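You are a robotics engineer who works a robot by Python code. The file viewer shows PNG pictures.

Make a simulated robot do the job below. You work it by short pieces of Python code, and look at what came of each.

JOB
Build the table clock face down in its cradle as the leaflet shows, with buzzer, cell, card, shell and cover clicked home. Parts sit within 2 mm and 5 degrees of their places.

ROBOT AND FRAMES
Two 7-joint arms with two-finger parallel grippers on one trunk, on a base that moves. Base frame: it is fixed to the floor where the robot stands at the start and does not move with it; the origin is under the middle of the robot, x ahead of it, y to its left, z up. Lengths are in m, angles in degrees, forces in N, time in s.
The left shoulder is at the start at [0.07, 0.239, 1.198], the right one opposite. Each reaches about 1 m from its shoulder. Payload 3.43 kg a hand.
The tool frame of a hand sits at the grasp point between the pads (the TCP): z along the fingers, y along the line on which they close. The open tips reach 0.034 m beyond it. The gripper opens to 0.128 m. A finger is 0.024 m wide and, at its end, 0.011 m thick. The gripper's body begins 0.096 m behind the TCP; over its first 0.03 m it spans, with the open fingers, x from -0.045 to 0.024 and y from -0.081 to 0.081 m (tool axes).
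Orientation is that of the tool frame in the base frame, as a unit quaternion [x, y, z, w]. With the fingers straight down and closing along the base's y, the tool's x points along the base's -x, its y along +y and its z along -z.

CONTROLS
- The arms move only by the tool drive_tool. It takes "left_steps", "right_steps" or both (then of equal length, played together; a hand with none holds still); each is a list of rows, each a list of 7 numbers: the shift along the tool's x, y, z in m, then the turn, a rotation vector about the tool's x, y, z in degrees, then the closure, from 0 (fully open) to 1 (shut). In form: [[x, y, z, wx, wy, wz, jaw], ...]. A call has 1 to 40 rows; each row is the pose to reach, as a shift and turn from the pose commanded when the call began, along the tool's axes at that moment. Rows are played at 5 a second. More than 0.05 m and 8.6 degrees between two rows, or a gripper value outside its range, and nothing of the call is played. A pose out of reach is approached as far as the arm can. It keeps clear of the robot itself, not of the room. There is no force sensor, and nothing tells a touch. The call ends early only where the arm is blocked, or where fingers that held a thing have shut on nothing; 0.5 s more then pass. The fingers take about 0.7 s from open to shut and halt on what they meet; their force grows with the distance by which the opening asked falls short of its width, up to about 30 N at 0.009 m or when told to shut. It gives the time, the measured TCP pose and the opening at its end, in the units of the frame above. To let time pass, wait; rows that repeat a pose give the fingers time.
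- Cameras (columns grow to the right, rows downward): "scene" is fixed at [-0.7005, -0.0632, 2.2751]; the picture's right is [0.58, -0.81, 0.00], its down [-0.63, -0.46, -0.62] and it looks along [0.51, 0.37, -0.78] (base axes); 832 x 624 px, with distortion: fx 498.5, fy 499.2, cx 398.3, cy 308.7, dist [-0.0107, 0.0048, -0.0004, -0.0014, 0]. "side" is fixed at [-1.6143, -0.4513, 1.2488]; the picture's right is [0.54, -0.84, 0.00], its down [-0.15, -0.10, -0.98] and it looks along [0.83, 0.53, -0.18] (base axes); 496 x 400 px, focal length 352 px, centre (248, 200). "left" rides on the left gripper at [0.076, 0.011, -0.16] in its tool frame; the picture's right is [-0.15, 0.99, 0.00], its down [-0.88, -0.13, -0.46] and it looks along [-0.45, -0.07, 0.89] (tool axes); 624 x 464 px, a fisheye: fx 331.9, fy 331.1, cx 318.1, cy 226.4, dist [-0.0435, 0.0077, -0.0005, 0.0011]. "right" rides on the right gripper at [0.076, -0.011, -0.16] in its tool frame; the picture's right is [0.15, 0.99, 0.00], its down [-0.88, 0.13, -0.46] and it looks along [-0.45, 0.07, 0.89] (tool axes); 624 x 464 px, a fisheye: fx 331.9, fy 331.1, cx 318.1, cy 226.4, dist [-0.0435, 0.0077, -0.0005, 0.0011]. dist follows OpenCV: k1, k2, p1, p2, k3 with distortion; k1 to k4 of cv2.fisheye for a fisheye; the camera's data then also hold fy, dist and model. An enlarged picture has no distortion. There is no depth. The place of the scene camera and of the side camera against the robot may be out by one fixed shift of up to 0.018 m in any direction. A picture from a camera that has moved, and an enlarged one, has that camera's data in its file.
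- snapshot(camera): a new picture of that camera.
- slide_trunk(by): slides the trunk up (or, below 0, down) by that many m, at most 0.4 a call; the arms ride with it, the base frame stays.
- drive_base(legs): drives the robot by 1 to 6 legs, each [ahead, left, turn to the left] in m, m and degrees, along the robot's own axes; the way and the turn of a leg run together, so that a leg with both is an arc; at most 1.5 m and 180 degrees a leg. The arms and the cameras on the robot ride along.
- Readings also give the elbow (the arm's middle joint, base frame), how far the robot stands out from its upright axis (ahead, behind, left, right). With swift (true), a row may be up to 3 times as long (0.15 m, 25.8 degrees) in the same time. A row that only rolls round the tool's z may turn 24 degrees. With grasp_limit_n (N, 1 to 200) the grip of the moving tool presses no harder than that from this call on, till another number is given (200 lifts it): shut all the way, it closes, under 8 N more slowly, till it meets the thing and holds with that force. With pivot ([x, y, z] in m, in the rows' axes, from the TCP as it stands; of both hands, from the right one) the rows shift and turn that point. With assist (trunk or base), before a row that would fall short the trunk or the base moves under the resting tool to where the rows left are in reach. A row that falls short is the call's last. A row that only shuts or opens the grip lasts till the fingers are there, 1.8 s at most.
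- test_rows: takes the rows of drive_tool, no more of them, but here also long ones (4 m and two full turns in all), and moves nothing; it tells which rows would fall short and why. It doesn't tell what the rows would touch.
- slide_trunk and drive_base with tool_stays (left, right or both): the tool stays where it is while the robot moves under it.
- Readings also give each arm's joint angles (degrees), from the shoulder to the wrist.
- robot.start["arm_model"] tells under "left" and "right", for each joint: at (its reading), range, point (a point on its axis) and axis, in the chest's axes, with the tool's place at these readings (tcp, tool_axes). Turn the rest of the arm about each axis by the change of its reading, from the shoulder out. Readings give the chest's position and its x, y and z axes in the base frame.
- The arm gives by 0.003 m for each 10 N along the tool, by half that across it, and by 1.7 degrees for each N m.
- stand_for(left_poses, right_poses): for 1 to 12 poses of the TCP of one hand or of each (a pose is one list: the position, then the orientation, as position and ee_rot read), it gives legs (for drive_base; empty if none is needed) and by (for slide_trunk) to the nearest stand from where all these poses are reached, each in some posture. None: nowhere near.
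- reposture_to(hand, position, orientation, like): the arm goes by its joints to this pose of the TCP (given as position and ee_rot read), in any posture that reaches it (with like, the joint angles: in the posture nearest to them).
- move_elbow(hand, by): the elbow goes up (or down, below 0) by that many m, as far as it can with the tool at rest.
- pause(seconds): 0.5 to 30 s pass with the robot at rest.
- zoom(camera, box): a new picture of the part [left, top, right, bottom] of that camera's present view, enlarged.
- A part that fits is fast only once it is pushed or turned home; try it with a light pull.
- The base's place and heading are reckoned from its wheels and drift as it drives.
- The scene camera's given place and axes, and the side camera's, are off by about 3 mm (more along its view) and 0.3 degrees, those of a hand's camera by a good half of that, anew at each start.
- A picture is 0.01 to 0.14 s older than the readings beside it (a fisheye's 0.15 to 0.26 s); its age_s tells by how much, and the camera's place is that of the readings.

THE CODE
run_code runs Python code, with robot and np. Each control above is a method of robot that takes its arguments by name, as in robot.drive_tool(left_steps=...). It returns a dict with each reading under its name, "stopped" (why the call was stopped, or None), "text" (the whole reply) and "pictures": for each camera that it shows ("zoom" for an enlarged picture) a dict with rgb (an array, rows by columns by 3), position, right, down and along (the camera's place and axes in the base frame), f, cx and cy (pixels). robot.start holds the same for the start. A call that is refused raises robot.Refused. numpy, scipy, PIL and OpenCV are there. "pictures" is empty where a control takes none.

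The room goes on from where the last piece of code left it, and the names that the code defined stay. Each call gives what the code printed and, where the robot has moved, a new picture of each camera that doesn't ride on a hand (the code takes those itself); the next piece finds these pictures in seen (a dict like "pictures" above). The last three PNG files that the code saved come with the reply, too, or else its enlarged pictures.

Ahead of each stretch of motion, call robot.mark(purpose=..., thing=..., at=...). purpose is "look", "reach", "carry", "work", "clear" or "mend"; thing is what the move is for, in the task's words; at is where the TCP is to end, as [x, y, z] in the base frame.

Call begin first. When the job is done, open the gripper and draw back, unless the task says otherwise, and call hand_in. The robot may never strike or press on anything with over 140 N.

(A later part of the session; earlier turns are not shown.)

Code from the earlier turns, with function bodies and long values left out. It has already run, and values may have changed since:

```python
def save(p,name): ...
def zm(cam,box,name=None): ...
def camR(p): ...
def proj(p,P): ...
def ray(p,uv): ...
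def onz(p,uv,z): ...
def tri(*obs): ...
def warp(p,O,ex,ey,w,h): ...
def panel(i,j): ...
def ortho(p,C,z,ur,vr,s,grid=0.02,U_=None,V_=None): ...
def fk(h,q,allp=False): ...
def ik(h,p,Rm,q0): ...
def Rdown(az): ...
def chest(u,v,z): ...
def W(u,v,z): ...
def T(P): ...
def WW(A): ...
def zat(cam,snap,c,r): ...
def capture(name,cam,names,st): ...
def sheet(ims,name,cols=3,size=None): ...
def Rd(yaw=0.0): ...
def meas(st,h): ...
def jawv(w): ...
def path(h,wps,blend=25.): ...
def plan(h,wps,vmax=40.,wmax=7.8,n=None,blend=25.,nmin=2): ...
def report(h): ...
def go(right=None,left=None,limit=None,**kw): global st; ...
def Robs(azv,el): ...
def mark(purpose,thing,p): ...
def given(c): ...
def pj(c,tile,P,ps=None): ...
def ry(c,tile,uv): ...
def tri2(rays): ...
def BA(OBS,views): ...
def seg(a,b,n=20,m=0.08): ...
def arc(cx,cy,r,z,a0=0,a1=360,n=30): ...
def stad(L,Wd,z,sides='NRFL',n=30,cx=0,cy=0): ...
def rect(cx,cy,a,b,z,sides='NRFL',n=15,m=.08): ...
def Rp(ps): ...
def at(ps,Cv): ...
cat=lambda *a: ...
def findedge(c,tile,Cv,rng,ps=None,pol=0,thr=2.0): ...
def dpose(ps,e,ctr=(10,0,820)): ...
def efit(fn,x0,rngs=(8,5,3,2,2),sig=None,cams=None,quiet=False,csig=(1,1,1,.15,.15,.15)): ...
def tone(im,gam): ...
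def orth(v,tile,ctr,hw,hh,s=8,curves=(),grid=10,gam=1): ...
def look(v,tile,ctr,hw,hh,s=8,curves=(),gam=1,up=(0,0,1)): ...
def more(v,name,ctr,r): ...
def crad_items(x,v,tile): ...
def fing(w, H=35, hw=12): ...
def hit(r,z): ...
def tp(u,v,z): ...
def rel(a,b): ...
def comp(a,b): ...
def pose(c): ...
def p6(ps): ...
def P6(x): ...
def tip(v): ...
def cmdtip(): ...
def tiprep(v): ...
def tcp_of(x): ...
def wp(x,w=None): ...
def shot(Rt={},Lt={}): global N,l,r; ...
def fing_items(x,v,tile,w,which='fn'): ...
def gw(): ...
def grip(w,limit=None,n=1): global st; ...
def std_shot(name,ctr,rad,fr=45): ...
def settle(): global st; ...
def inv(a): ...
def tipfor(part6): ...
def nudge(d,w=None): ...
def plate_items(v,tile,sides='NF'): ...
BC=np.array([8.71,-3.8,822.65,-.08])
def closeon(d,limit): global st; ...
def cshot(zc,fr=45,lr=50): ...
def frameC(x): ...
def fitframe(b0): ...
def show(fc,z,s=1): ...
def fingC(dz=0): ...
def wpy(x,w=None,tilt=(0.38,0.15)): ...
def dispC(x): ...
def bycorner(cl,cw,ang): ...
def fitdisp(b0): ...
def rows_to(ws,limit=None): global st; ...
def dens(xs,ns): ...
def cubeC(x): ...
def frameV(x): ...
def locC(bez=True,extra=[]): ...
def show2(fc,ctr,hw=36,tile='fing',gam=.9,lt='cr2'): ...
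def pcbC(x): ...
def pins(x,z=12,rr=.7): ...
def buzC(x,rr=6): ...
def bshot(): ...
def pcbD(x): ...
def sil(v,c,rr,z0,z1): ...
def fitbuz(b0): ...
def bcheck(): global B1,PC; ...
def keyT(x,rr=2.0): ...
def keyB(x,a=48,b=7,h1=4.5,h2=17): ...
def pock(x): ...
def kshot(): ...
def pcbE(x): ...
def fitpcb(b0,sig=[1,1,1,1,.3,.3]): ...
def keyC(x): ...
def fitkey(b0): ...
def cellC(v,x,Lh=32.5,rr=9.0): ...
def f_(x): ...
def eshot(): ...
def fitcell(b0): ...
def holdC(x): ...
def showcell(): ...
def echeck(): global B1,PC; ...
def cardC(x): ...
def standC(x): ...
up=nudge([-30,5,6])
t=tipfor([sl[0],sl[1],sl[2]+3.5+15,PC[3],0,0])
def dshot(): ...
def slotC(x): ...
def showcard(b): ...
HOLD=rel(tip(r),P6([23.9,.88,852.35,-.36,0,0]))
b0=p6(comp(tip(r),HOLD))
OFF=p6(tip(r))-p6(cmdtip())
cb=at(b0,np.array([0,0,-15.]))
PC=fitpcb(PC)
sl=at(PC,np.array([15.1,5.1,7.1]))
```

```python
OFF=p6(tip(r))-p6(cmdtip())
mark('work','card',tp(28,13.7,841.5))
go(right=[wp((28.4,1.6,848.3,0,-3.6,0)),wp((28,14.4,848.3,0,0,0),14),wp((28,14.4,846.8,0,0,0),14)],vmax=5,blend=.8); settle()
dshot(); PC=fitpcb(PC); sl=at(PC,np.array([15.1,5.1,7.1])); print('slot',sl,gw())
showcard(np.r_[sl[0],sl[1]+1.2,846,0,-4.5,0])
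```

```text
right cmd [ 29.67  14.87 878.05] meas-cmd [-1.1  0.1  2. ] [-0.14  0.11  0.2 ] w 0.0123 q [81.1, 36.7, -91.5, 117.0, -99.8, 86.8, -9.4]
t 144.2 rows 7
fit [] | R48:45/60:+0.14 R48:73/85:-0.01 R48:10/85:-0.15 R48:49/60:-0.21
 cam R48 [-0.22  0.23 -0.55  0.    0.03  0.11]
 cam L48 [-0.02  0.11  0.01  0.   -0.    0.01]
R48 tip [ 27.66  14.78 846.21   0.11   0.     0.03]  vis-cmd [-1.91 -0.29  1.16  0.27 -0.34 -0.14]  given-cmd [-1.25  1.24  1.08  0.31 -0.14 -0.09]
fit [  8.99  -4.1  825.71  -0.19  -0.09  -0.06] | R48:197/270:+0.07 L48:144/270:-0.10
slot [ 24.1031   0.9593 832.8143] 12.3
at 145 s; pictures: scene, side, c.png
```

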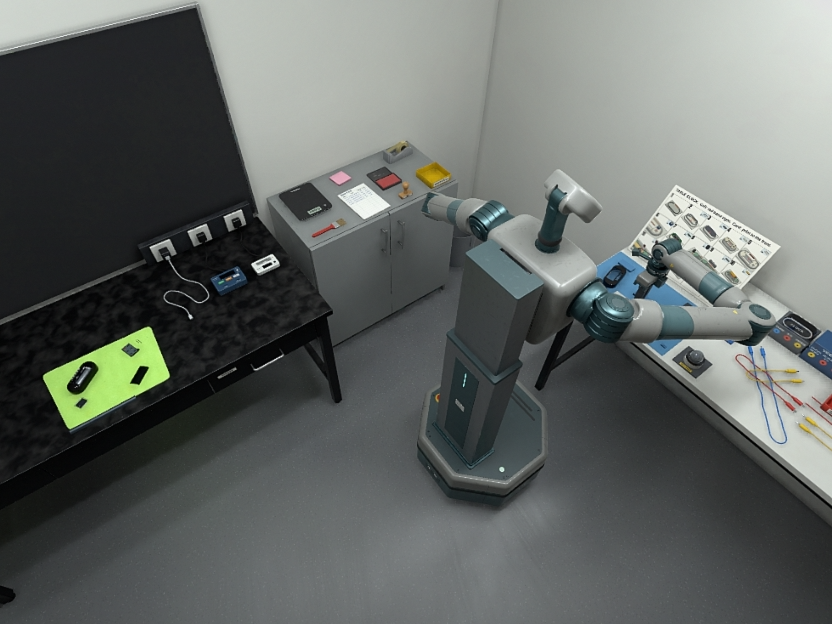

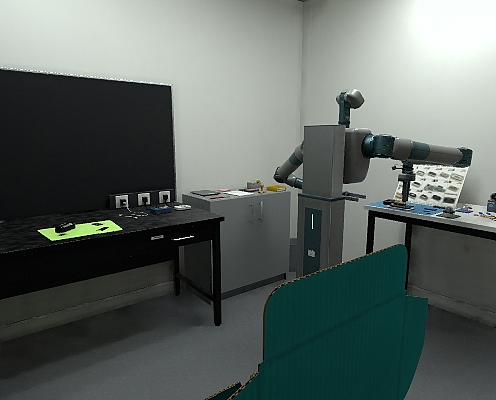

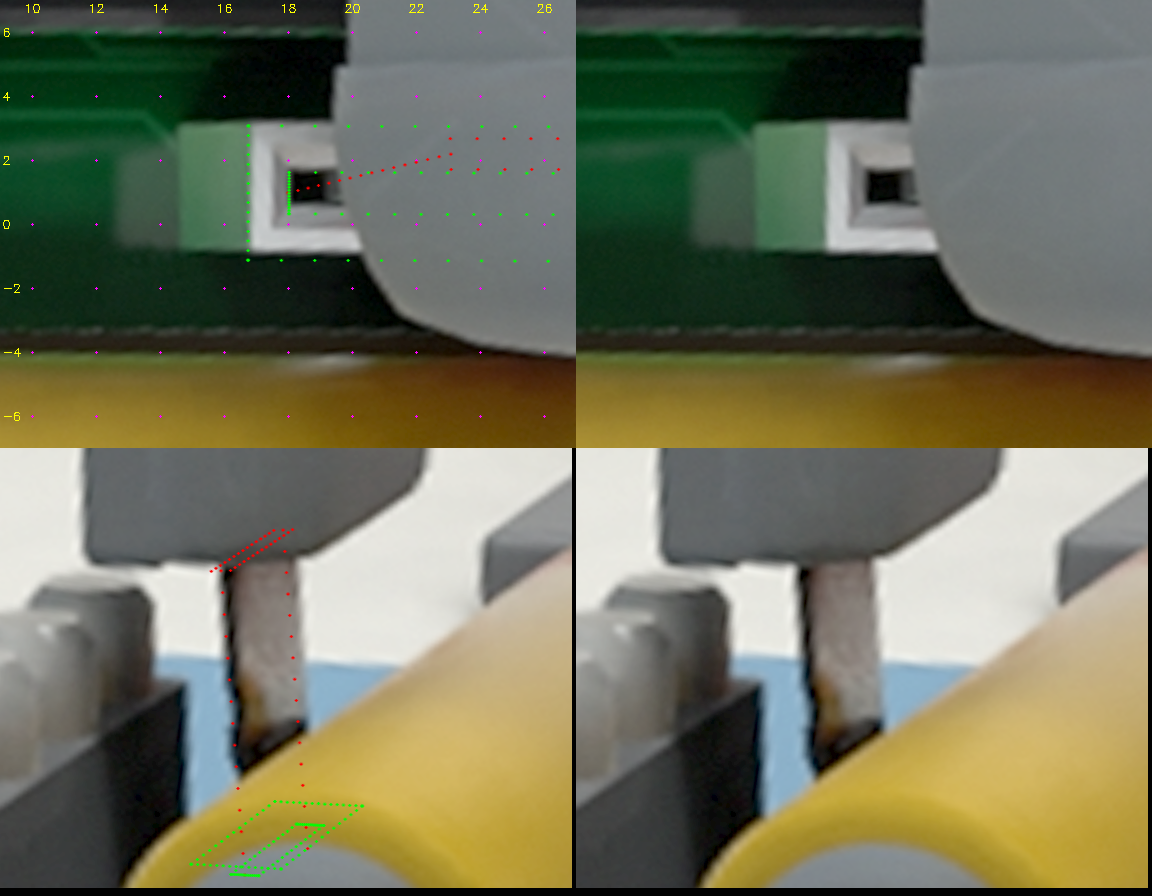

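```python
OFF=p6(tip(r))-p6(cmdtip())
rows_to([nudge([0,-.4,-.1]),nudge([0,-.8,-.9]),nudge([0,-1.15,-1.8]),nudge([0,-1.35,-2.7])]); settle()
dshot(); PC=fitpcb(PC); sl=at(PC,np.array([15.1,5.1,7.1])); print('slot',sl,gw())
showcard(np.r_[sl[0],sl[1]+.2,tip(r)[0][2],0,0,0])
```

```text
right cmd [ 29.67  13.52 875.35] meas-cmd [-1.8 -0.5  2. ] [-0.14  0.11  0.2 ] w 0.0123 q [80.8, 36.7, -91.6, 117.1, -100.2, 86.7, -9.3]
fit [] | R49:44/60:+0.12 R49:73/85:+0.06 R49:11/85:-0.33 R49:49/60:-0.18
 cam R49 [-0.23 -0.33  0.33 -0.03 -0.01  0.02]
 cam L49 [ 0.01 -0.04 -0.01 -0.    0.   -0.  ]
R49 tip [ 27.47  13.03 843.85   0.13  -0.03   0.01]  vis-cmd [-2.1  -0.68  1.5   0.29 -0.37 -0.16]  given-cmd [-2.48  0.37  0.67  0.29 -0.27  0.04]
fit [  9.    -4.09 825.64  -0.17  -0.13  -0.  ] | R49:193/270:+0.10 L49:146/270:-0.03
slot [ 24.1161   0.9791 832.734 ] 12.3
at 146 s; pictures: scene, side, c.png
```

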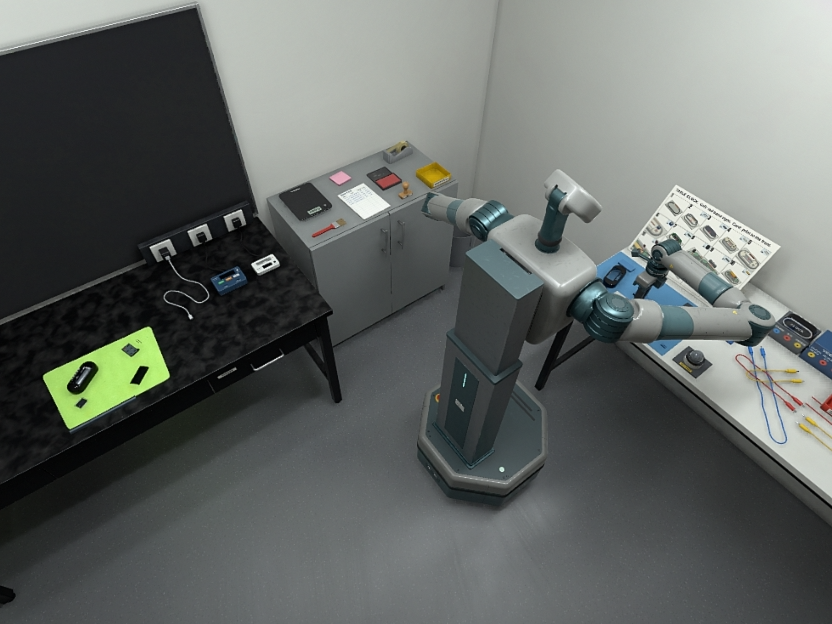

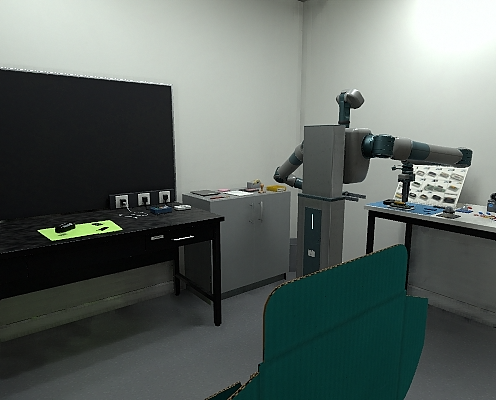

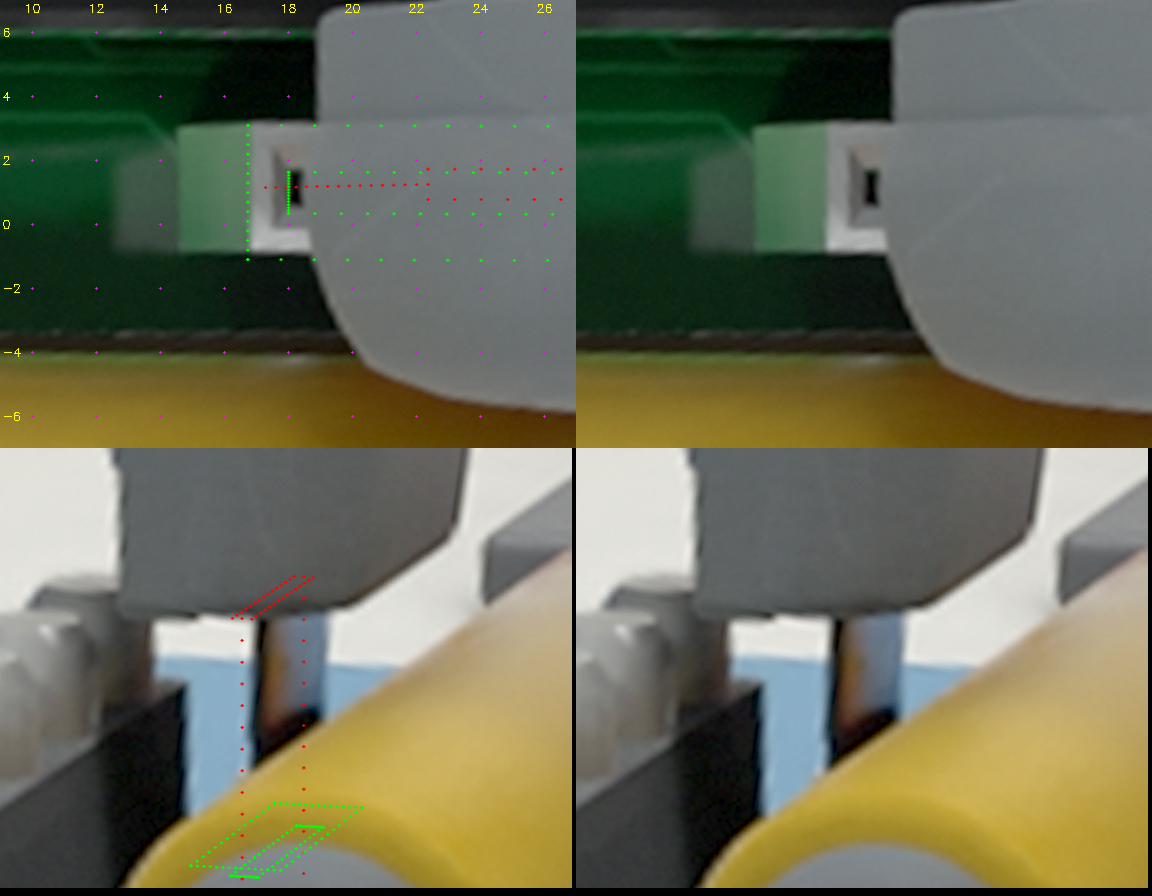

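```python
OFF=p6(tip(r))-p6(cmdtip())
rows_to([nudge([.1,.3,-1]),nudge([.1,.5,-2]),nudge([.1,.5,-3]),nudge([.1,.45,-4.2])]); settle()
OFF[2]+=1.2
dshot(); PC=fitpcb(PC); sl=at(PC,np.array([15.1,5.1,7.1])); print('slot',sl,gw())
showcard(np.r_[sl[0],sl[1]+.2,tip(r)[0][2],0,0,0])
```

```text
right cmd [ 29.77  13.97 871.15] meas-cmd [-0.2 -0.5  1.8] [-0.14  0.11  0.2 ] w 0.0123 q [80.4, 36.7, -91.8, 116.8, -100.6, 86.4, -9.5]
fit [] | R50:44/60:+0.14 R50:72/85:-0.03 R50:12/85:-0.22 R50:48/60:-0.30
 cam R50 [ 0.02  0.26 -0.95  0.01  0.04  0.01]
 cam L50 [ 0.01 -0.02 -0.01 -0.    0.   -0.  ]
R50 tip [ 27.46  13.78 839.85   0.14  -0.02   0.05]  vis-cmd [-2.21 -0.39  1.7   0.3  -0.36 -0.12]  given-cmd [-0.99 -0.26  0.59  0.25 -0.27  0.02]
fit [  9.    -4.11 825.56  -0.18  -0.14   0.01] | R50:187/270:+0.05 L50:145/270:-0.00
slot [ 24.1165   0.961  832.6429] 12.3
at 148 s; pictures: scene, side, c.png
```

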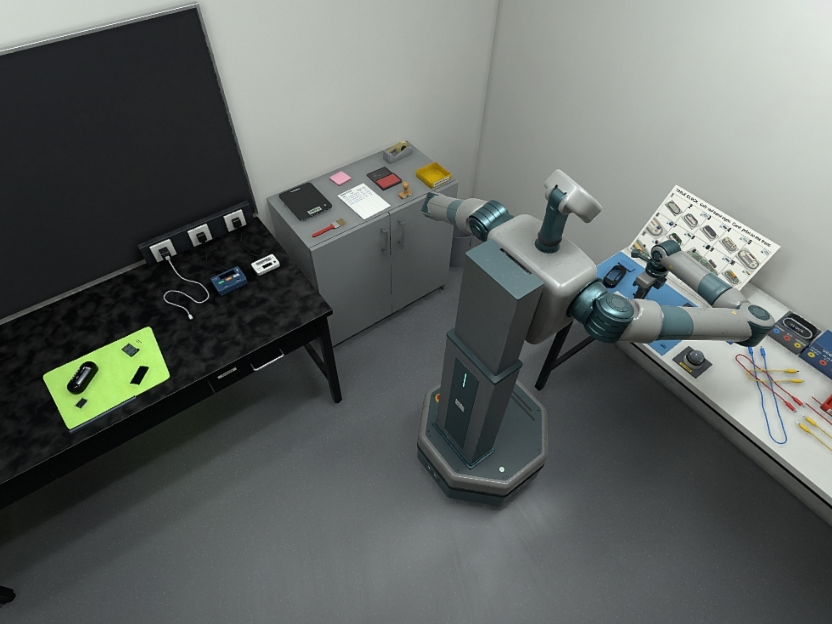

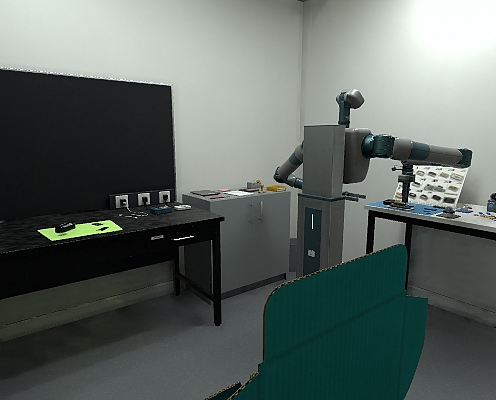

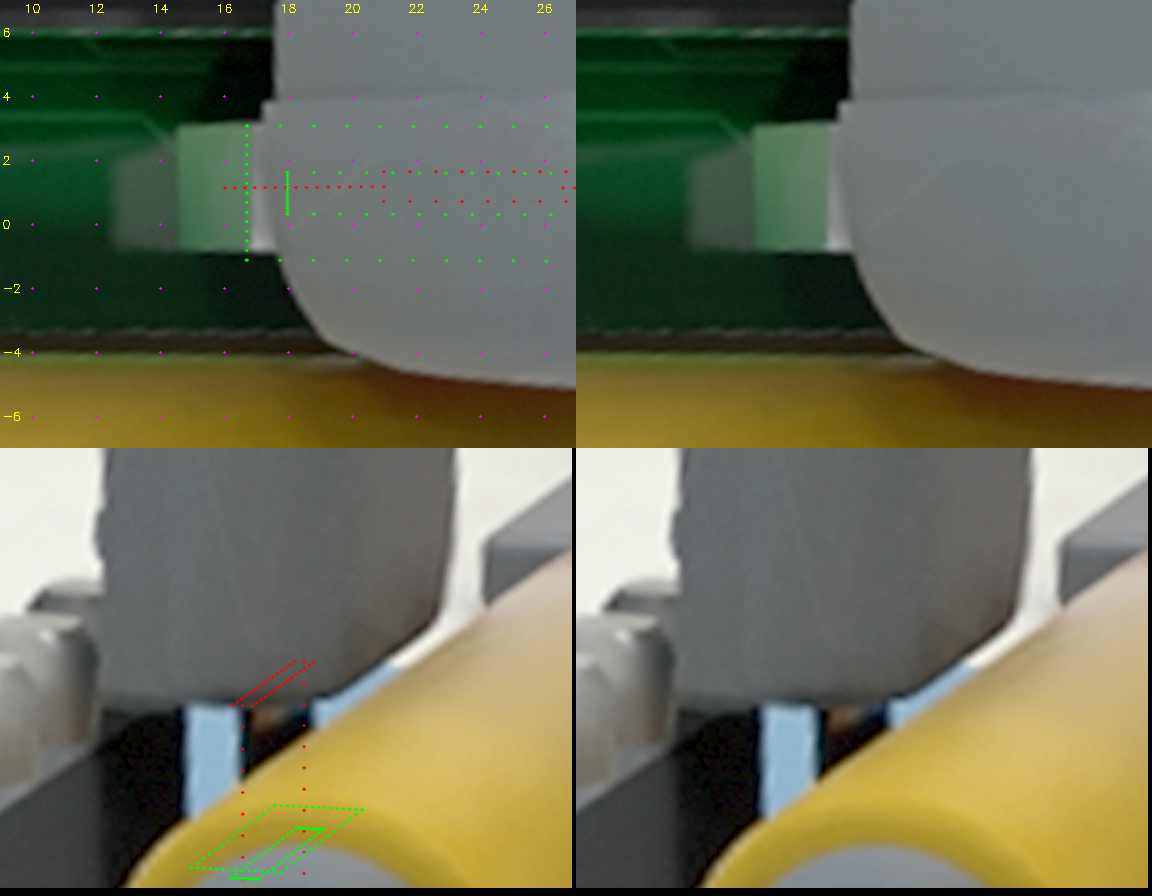

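```python
OFF=p6(tip(r))-p6(cmdtip())
rows_to([nudge([0,-.1,-.6]),nudge([0,-.2,-1.2])]); settle()
OFF[2]+=.6
dshot(); PC=fitpcb(PC); sl=at(PC,np.array([15.1,5.1,7.1])); print('slot',sl,gw())
showcard(np.r_[sl[0],sl[1]+.2,tip(r)[0][2],0,0,0])
```

```text
right cmd [ 29.77  13.77 869.95] meas-cmd [-0.3 -0.2  2.9] [-0.14  0.11  0.2 ] w 0.0123 q [80.4, 36.7, -91.8, 116.8, -100.6, 86.4, -9.5]
fit [] | R51:44/60:+0.04 R51:73/86:+0.02 R51:13/86:-0.20 R51:49/60:-0.25
 cam R51 [-0.    0.06  0.29 -0.   -0.01  0.  ]
 cam L51 [ 0.01 -0.    0.04  0.   -0.   -0.  ]
R51 tip [ 27.49  13.64 839.56   0.14  -0.02   0.04]  vis-cmd [-2.18 -0.33  2.61  0.31 -0.36 -0.13]  given-cmd [-0.93 -0.19  1.68  0.26 -0.26  0.12]
fit [  8.97  -4.11 825.55  -0.18  -0.14   0.  ] | R51:190/270:+0.08 L51:151/270:-0.03
slot [ 24.091    0.9615 832.6403] 12.3
at 149 s; pictures: scene, side, c.png
```

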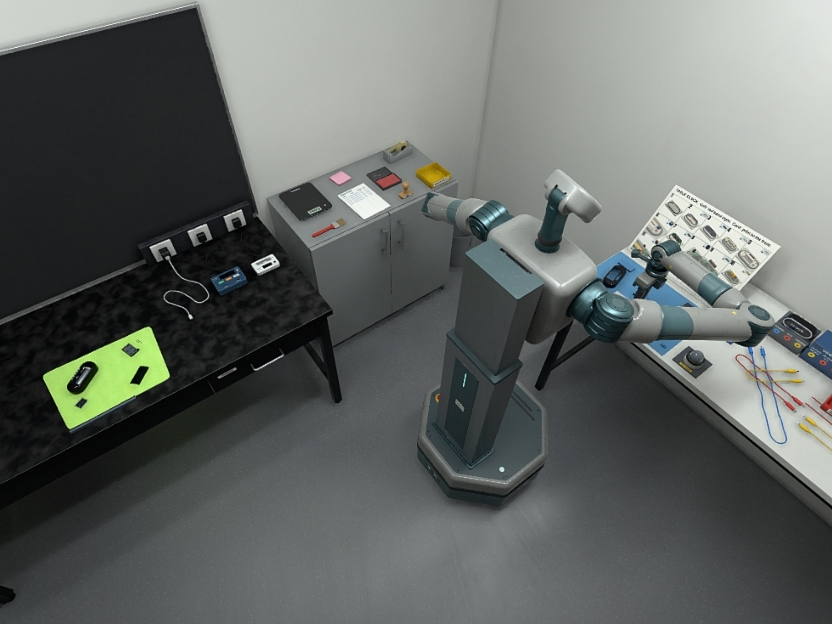

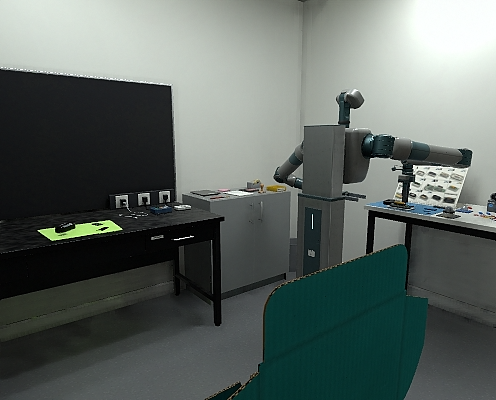

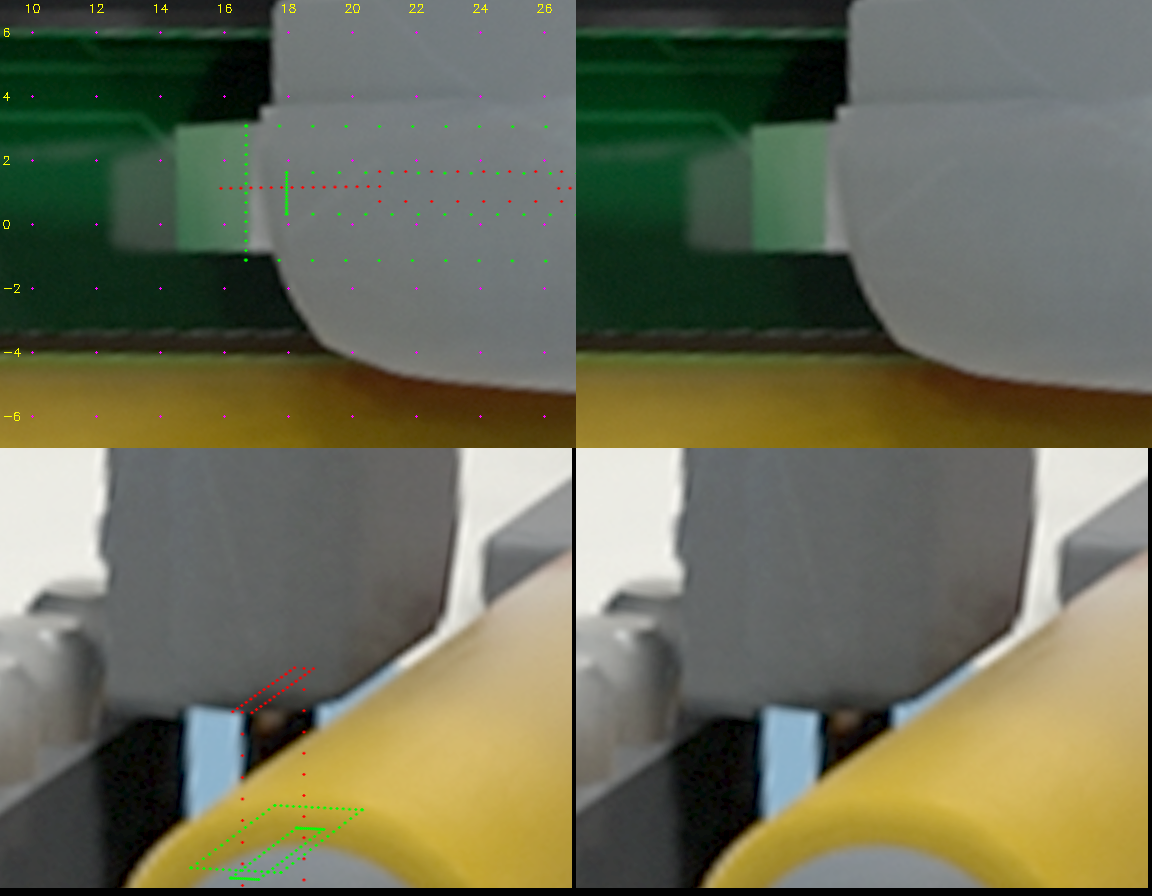

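```python
rows_to([nudge([0,-.1,-1.0]),nudge([0,-.1,-1.2])])
mark('clear','card',tp(27.5,13.7,860))
go(right=[nudge([0,.2,23])],vmax=12)
OFF[2]=0.6
dshot(); PC=fitpcb(PC); sl=at(PC,np.array([15.1,5.1,7.1])); print('slot',sl,gw())
showcard(np.r_[sl[0],sl[1]+.2,840.7,0,0,0])
more(l,'shell',(-123,88,815),68)
def shellT(x,g): return cat(at(x,rect(0,g[0],g[1],g[2],0)),at(x,rect(0,g[3],g[4],g[5],0)))
VT=[('L0','shell'),('R0','shell'),('L1','shell')]
x=efit(lambda x:[(v,t,shellT(x[:4],[-6.5]+list(x[4:]))) for v,t in VT],[-130.5,58.6,824.3,-77,74,29,15.5,49,8],rngs=(8,5,3,2,2))
SG=np.r_[-6.5,x[4:]]; S0_=x[:4]
fc=[shellT(S0_,SG),at(S0_,stad(126,56,-18.5)),at(S0_,stad(120.4,50.4,-21.5))]
sheet([orth('L0','shell',S0_[:3],45,70,6,fc,gam=.6),orth('R0','shell',S0_[:3],55,70,6,fc,gam=.6)],'a.png',2)
save(look('L1','shell',S0_[:3]-[0,0,10],70,25,9,fc,gam=.5),'b.png')
```

```text
right cmd [ 29.77  13.67 868.75] meas-cmd [-0.2 -0.4  3.8] [-0.17  0.27  0.2 ] w 0.0123 q [80.3, 36.8, -91.8, 116.8, -100.7, 86.3, -9.6]
right cmd [ 29.77  13.87 891.75] meas-cmd [-1.6 -1.1  0.3] [-0.12 -0.05  0.2 ] w 0.0123 q [82.5, 36.8, -91.6, 117.5, -98.5, 87.1, -9.1]
t 150.8 rows 5
fit [] | R52:45/60:+0.15 R52:71/83:-0.01 R52:11/83:-0.43 R52:49/60:-0.33
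 cam R52 [ 0.41 -0.   -0.99 -0.01  0.    0.  ]
 cam L52 [ 0.03  0.05  0.12  0.   -0.01  0.  ]
R52 tip [ 27.86  13.64 858.35   0.14  -0.03   0.06]  vis-cmd [-1.81 -0.42 -0.4   0.31 -0.37 -0.11]  given-cmd [-2.03 -0.49  1.07  0.21 -0.32  0.03]
fit [  9.44  -4.23 825.66  -0.23  -0.1   -0.02] | R52:200/270:+0.01 L52:144/270:-0.05
slot [ 24.5536   0.8262 832.7535] 12.3
fit [-130.     59.04  825.54  -76.85   73.23   28.99   15.27   47.38    7.03] | L0:107/120:+0.27 R0:75/120:-0.20 L1:120/120:-0.02
at 151 s; pictures: scene, side, c.png, a.png, b.png
```

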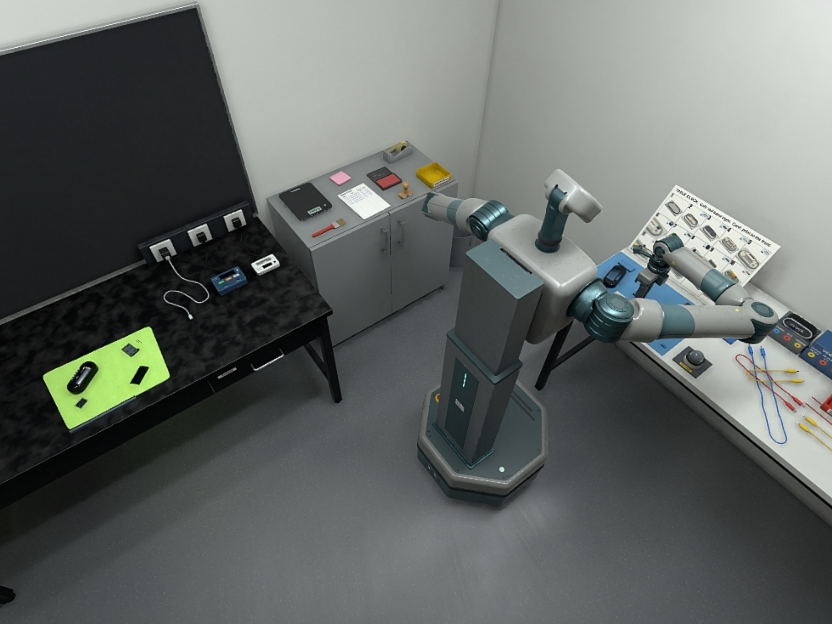

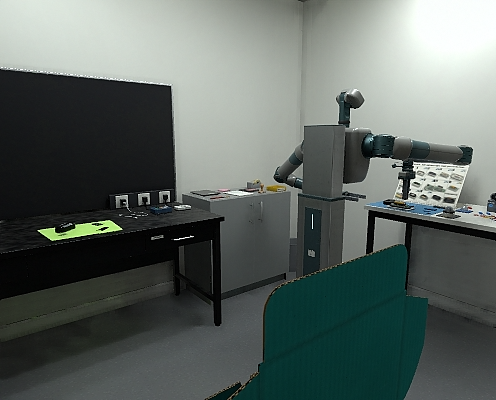

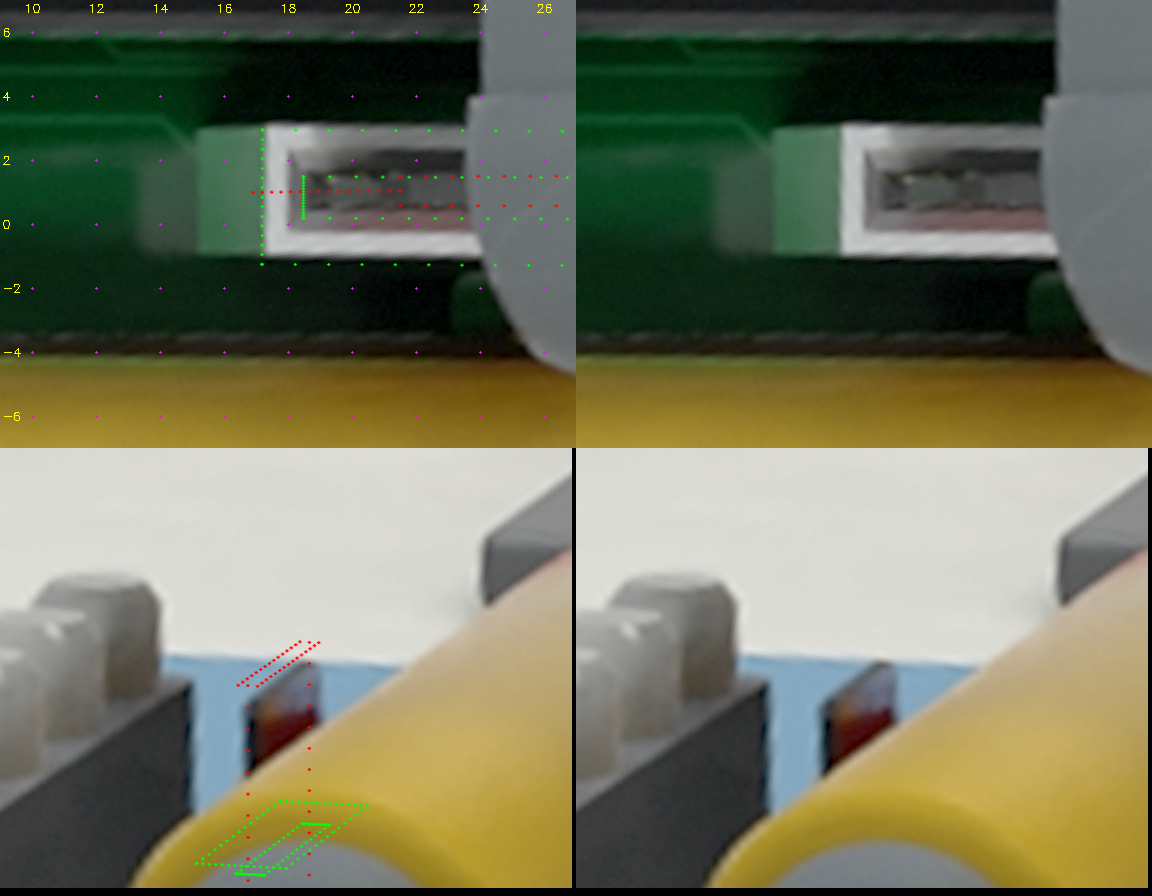

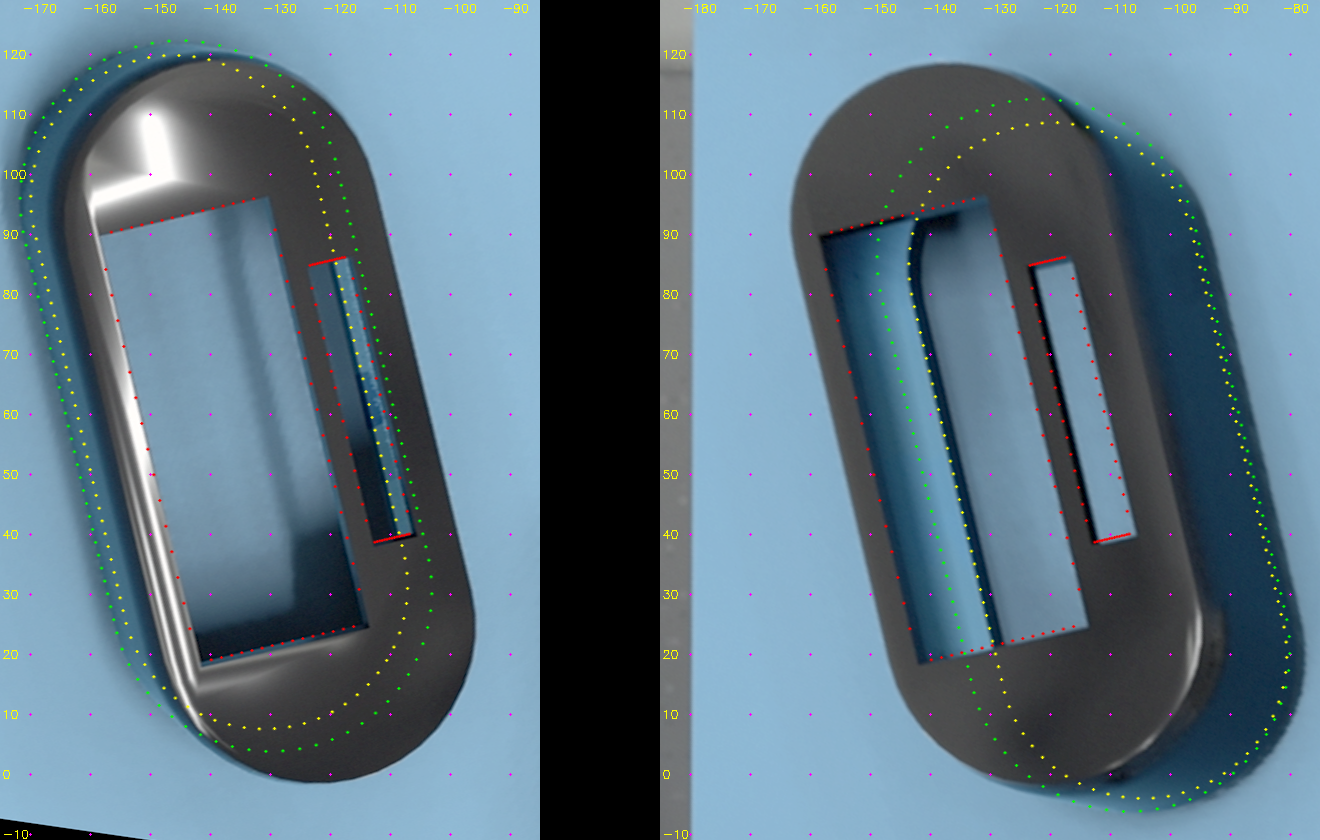

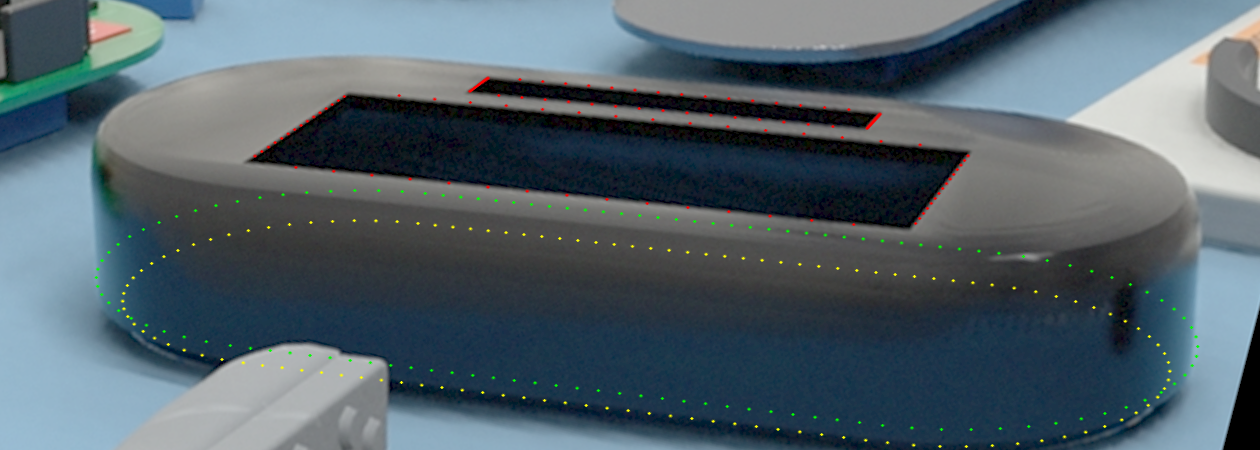

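```python
VT=[(l,'shell'),('R26','shell'),('R23','shell')]
SH=efit(lambda x:[(v,t,shellT(x,SG)) for v,t in VT],[-120.5,88.5,825.54,-76.85],rngs=(12,8,5,3,2,2))
fc=[shellT(SH,SG),at(SH,stad(126,56,-20)),at(SH,stad(120.8,50.8,-22.7))]
more(l,'shA',(-112,35,808),25); more(l,'shB',(-135,140,808),25)
sheet([look(l,'shA',(-116,35,808),16,12,18,fc,gam=.45),look(l,'shB',(-135,140,808),16,12,18,fc,gam=.45),orth('R26','shell',SH[:3],48,72,6,fc,gam=.5),orth('R23','shell',SH[:3],48,72,6,fc,gam=.5)],'a.png',4)
more(r,'mid',(0,-4,830),62)
BC=efit(lambda x:[(r,'mid',at(x,stad(126.1,56.1,0))),(r,'cradle',at(x,stad(126.1,56.1,0))),(l,'cr2',at(x,stad(126,56,0)))],BC,rngs=(5,3,2),sig=[1,1,.1,1])
KP=efit(lambda x:[(r,'mid',keyC(x)),(l,'near',keyC(x))],[9,11.2,842.75,0],rngs=(5,3,2),sig=[1,1,.3,1])
fc=[at(BC,stad(126,56,0)),pcbE(PC),cat(keyC(KP),keyT(KP))]
show(fc,824)
```

```text
fit [-119.45   88.18  825.44  -77.63] | L52:112/120:+0.11 R26:36/120:+0.90 R23:65/120:-0.14
fit [  8.95  -3.73 822.53  -0.05] | R52:101/120:+0.21 R52:105/120:+0.07 L52:64/120:-0.14
fit [  9.11  10.97 843.05  -0.23] | R52:42/60:-0.37 L52:43/60:-0.04
at 151 s; pictures: c.png
```

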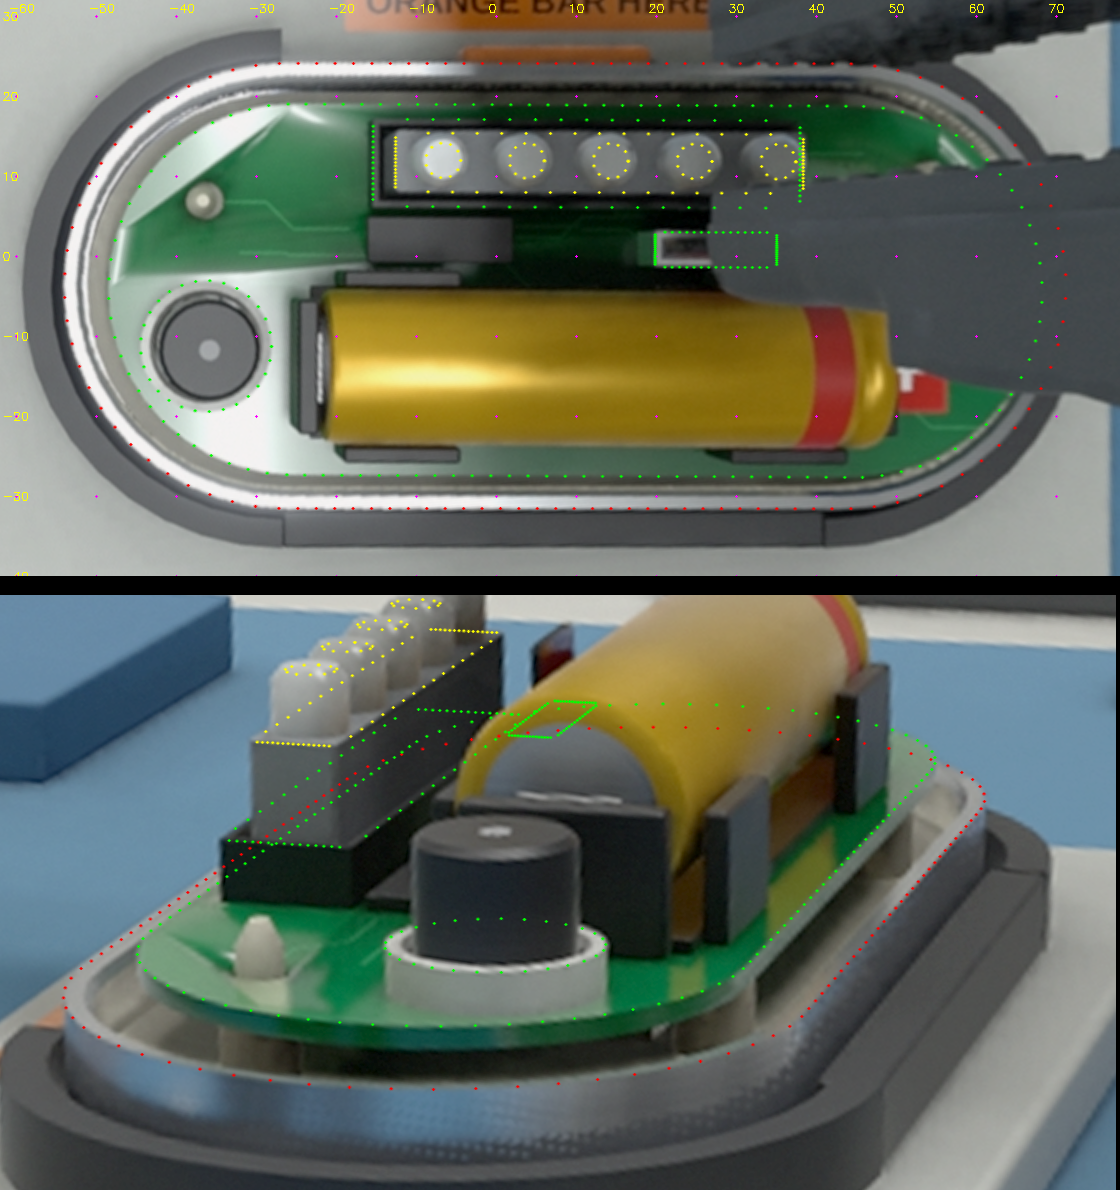

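```python
sheet([look(l,'shA',(-116,35,808),16,12,18,[shellT(SH,SG),at(SH,stad(126,56,-20)),at(SH,stad(120.8,50.8,-22.7))],gam=.45),look(l,'shB',(-135,140,808),16,12,18,[shellT(SH,SG),at(SH,stad(126,56,-20)),at(SH,stad(120.8,50.8,-22.7))],gam=.45)],'a.png',2)
OFF=np.array([-1.8,-1.3,0.7,0.3,-.2,0.03])
mark('reach','shell',tp(SH[0],SH[1],812.5))
go(right=[wp((-60,50,860,-50),50),wp((SH[0],SH[1],850,SH[3]),70),wp((SH[0],SH[1],829,SH[3]),70)],vmax=35,blend=12); settle()
shot({'shell':((SH[0],SH[1],822),70),'mid':((SH[0],SH[1],825),44)},{'cr2':((8,-2,828),50),'shell':((-120,88,820),68)})
efit(lambda x:[(r,'mid',shellT(SH,SG))],[],rngs=(12,8,6,4,3,2),cams=[r],csig=(2,2,.4,.1,.1,.3))
tiprep(r)
fc=[shellT(SH,SG),at(SH,stad(126,56,-20))]+fingC()
sheet([orth(r,'shell',SH[:3],70,70,4.5,fc,gam=.6),look(l,'shell',SH[:3],70,35,9,fc,gam=.6)[:,315:945]],'c.png',2)
```

```text
right cmd [-117.67   89.37  861.3 ] meas-cmd [-1.8 -2.   2.4] [-0.28 -0.11 -0.07] w 0.0702 q [78.4, 14.6, -88.5, 91.7, -101.5, 89.0, 65.1]
t 154.1 rows 14
fit [] | R53:107/120:-0.21
 cam R53 [ 0.22 -0.46 -0.87  0.17  0.05 -0.12]
R53 tip [-119.54   88.22  827.9   -77.75    0.17    0.05]  vis-cmd [-1.89 -1.26 -0.4   0.18 -0.03  0.08]  given-cmd [-0.73 -0.02 -0.16 -0.   -0.31 -0.02]
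at 155 s; pictures: scene, side, a.png, c.png
```

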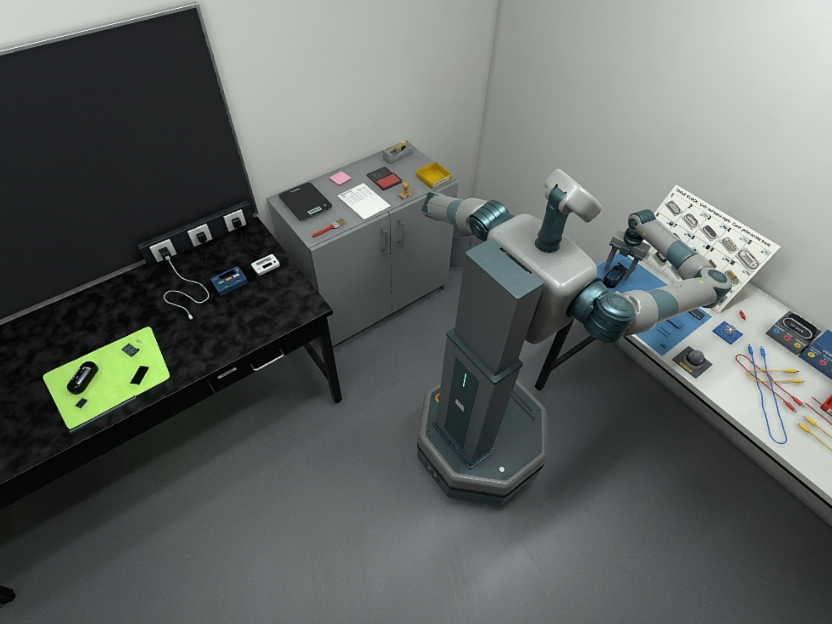

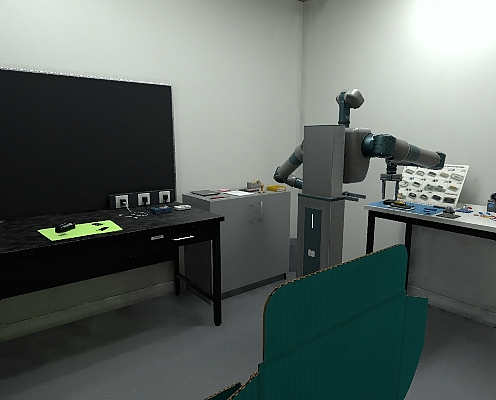

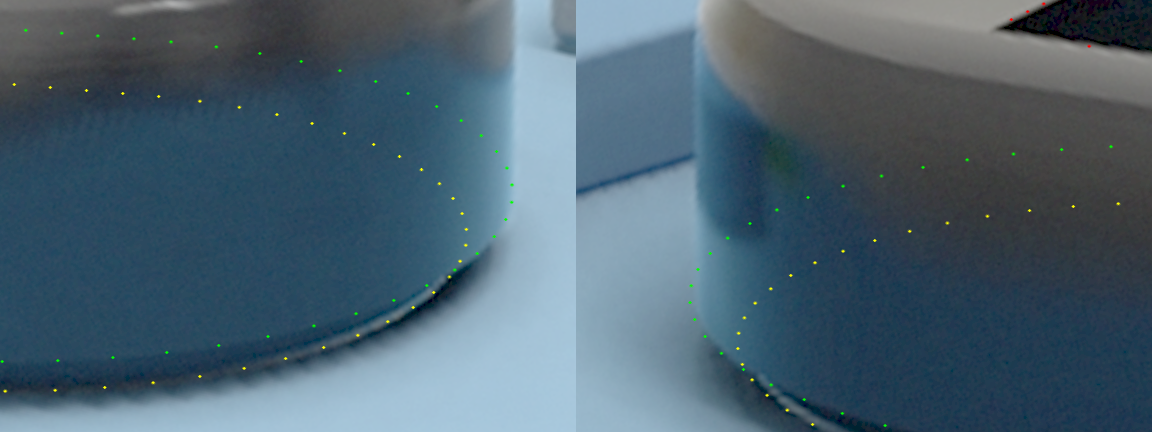

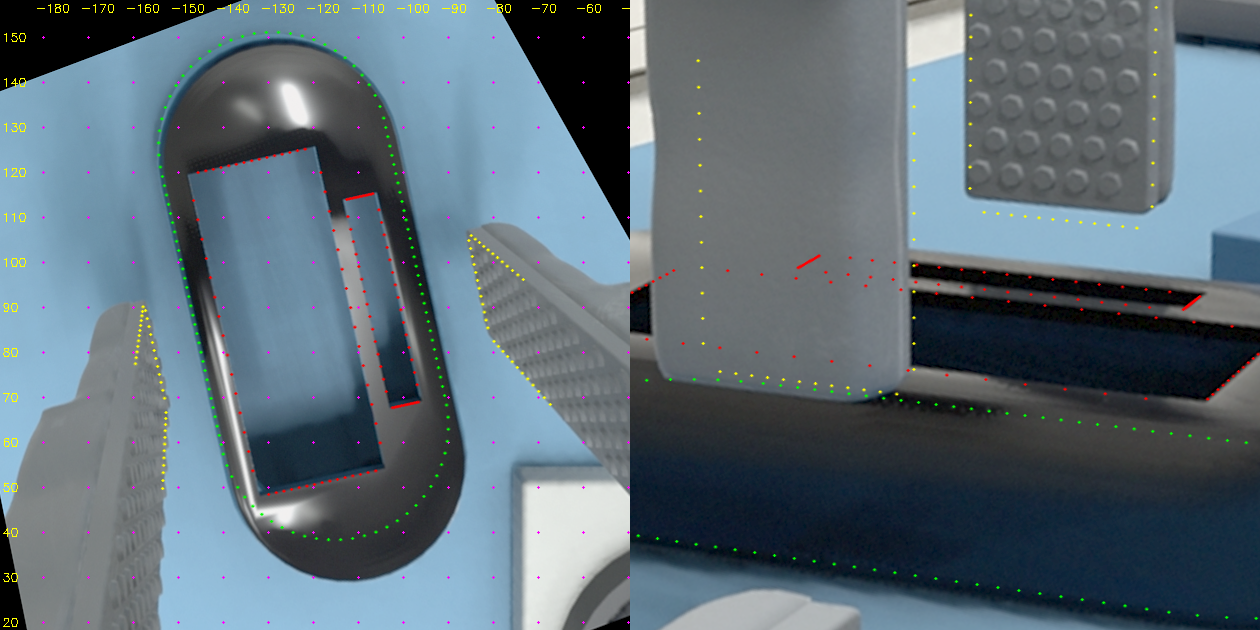

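```python
OFF=np.array([-1.85,-1.0,1.1,0.18,-.1,0.05])
g=np.array([SH[0],SH[1],812.8,SH[3],0,0])
go(right=[wp(g,65)],vmax=10)
closeon([0,0,0],200)
assert 52<gw()<58
HOLD=rel(P6(g),P6(SH))
mark('carry','shell',tp(9,-4,830))
up=nudge([0,0,52,10]); OFF=np.array([-1.5,-0.6,0.9,0.15,-0.4,-0.1]); t=tipfor([9.2,-4.1,852,-.15,0,0])
go(right=[up,wp(t+[0,0,27,0,0,0]),wp(t)],vmax=22,blend=7); settle()
def sshot(z=845): shot({'cradle':((8,-2,830),82),'fing':((9,-4,z),44)},{'cr2':((8,-2,832),50),'near':((-45,-10,826),30)}); locC()
sshot(850); b0=p6(comp(tip(r),HOLD)); print('pred',b0)
def shellS(v,x):
    a=at(x,np.array([-35,0,0.])); return cat(sil(v,a,28,x[2]-19,x[2]-7)[:10])
def fitshell(b0): return efit(lambda x:[(r,'fing',shellT(x,SG)),(l,'cr2',shellT(x,SG)),(l,'cr2',shellS(l,x))],b0,rngs=(8,5,3,2),sig=[2,2,2,1,.3,.3])
B1=fitshell(b0)
def showshell():
    fc=[shellT(B1,SG),cat(at(B1,stad(126,56,-20,'NL')),at(B1,stad(120.8,50.8,-22.7,'NL'))),cat(at(BC,stad(126,56,0)),at(PC,stad(115.85,46.05,0,'NL'))),keyT(KP,2.8)]
    sheet([orth(r,'cradle',(9,-4,B1[2]),70,34,8,fc,gam=.6),look(l,'cr2',(8,-4,830),45,27,12.4,fc,gam=.55)],'c.png',1)
showshell()
```

```text
right cmd [-117.63   89.12  844.7 ] meas-cmd [-1.4 -1.7  1.4] [-0.1   0.05 -0.19] w 0.0643 q [77.1, 14.5, -89.3, 91.3, -102.8, 87.7, 64.9]
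t 156.1 rows 5
grip 0.0548 None 157.3
right cmd [ 10.76  -3.73 871.46] meas-cmd [-1.3 -0.2  1.6] [-0.04  0.21 -0.08] w 0.0548 q [80.3, 34.7, -92.5, 119.4, -101.4, 86.6, -4.5]
t 161.2 rows 16
fit [] | R54:22/60:+0.25 R54:28/70:+0.12 R54:7/8:+0.89 R54:34/60:-0.25
 cam R54 [ 0.36  0.23 -0.01  0.02 -0.01 -0.04]
 cam L54 [-0.04 -0.03 -0.13 -0.    0.01 -0.  ]
R54 tip [  9.59  -3.87 839.36  -0.19   0.02  -0.01]  vis-cmd [-1.11 -0.37  0.9   0.11 -0.38 -0.11]  given-cmd [-1.2  -0.62 -0.64 -0.15 -0.11  0.07]
pred [  9.5903  -3.87   851.9992  -0.1851   0.0153  -0.0066]
fit [  9.6   -3.79 852.51   0.03   0.16   0.12] | R54:86/120:-0.33 L54:107/120:-0.13 L54:7/10:+0.41
at 162 s; pictures: scene, side, c.png
```

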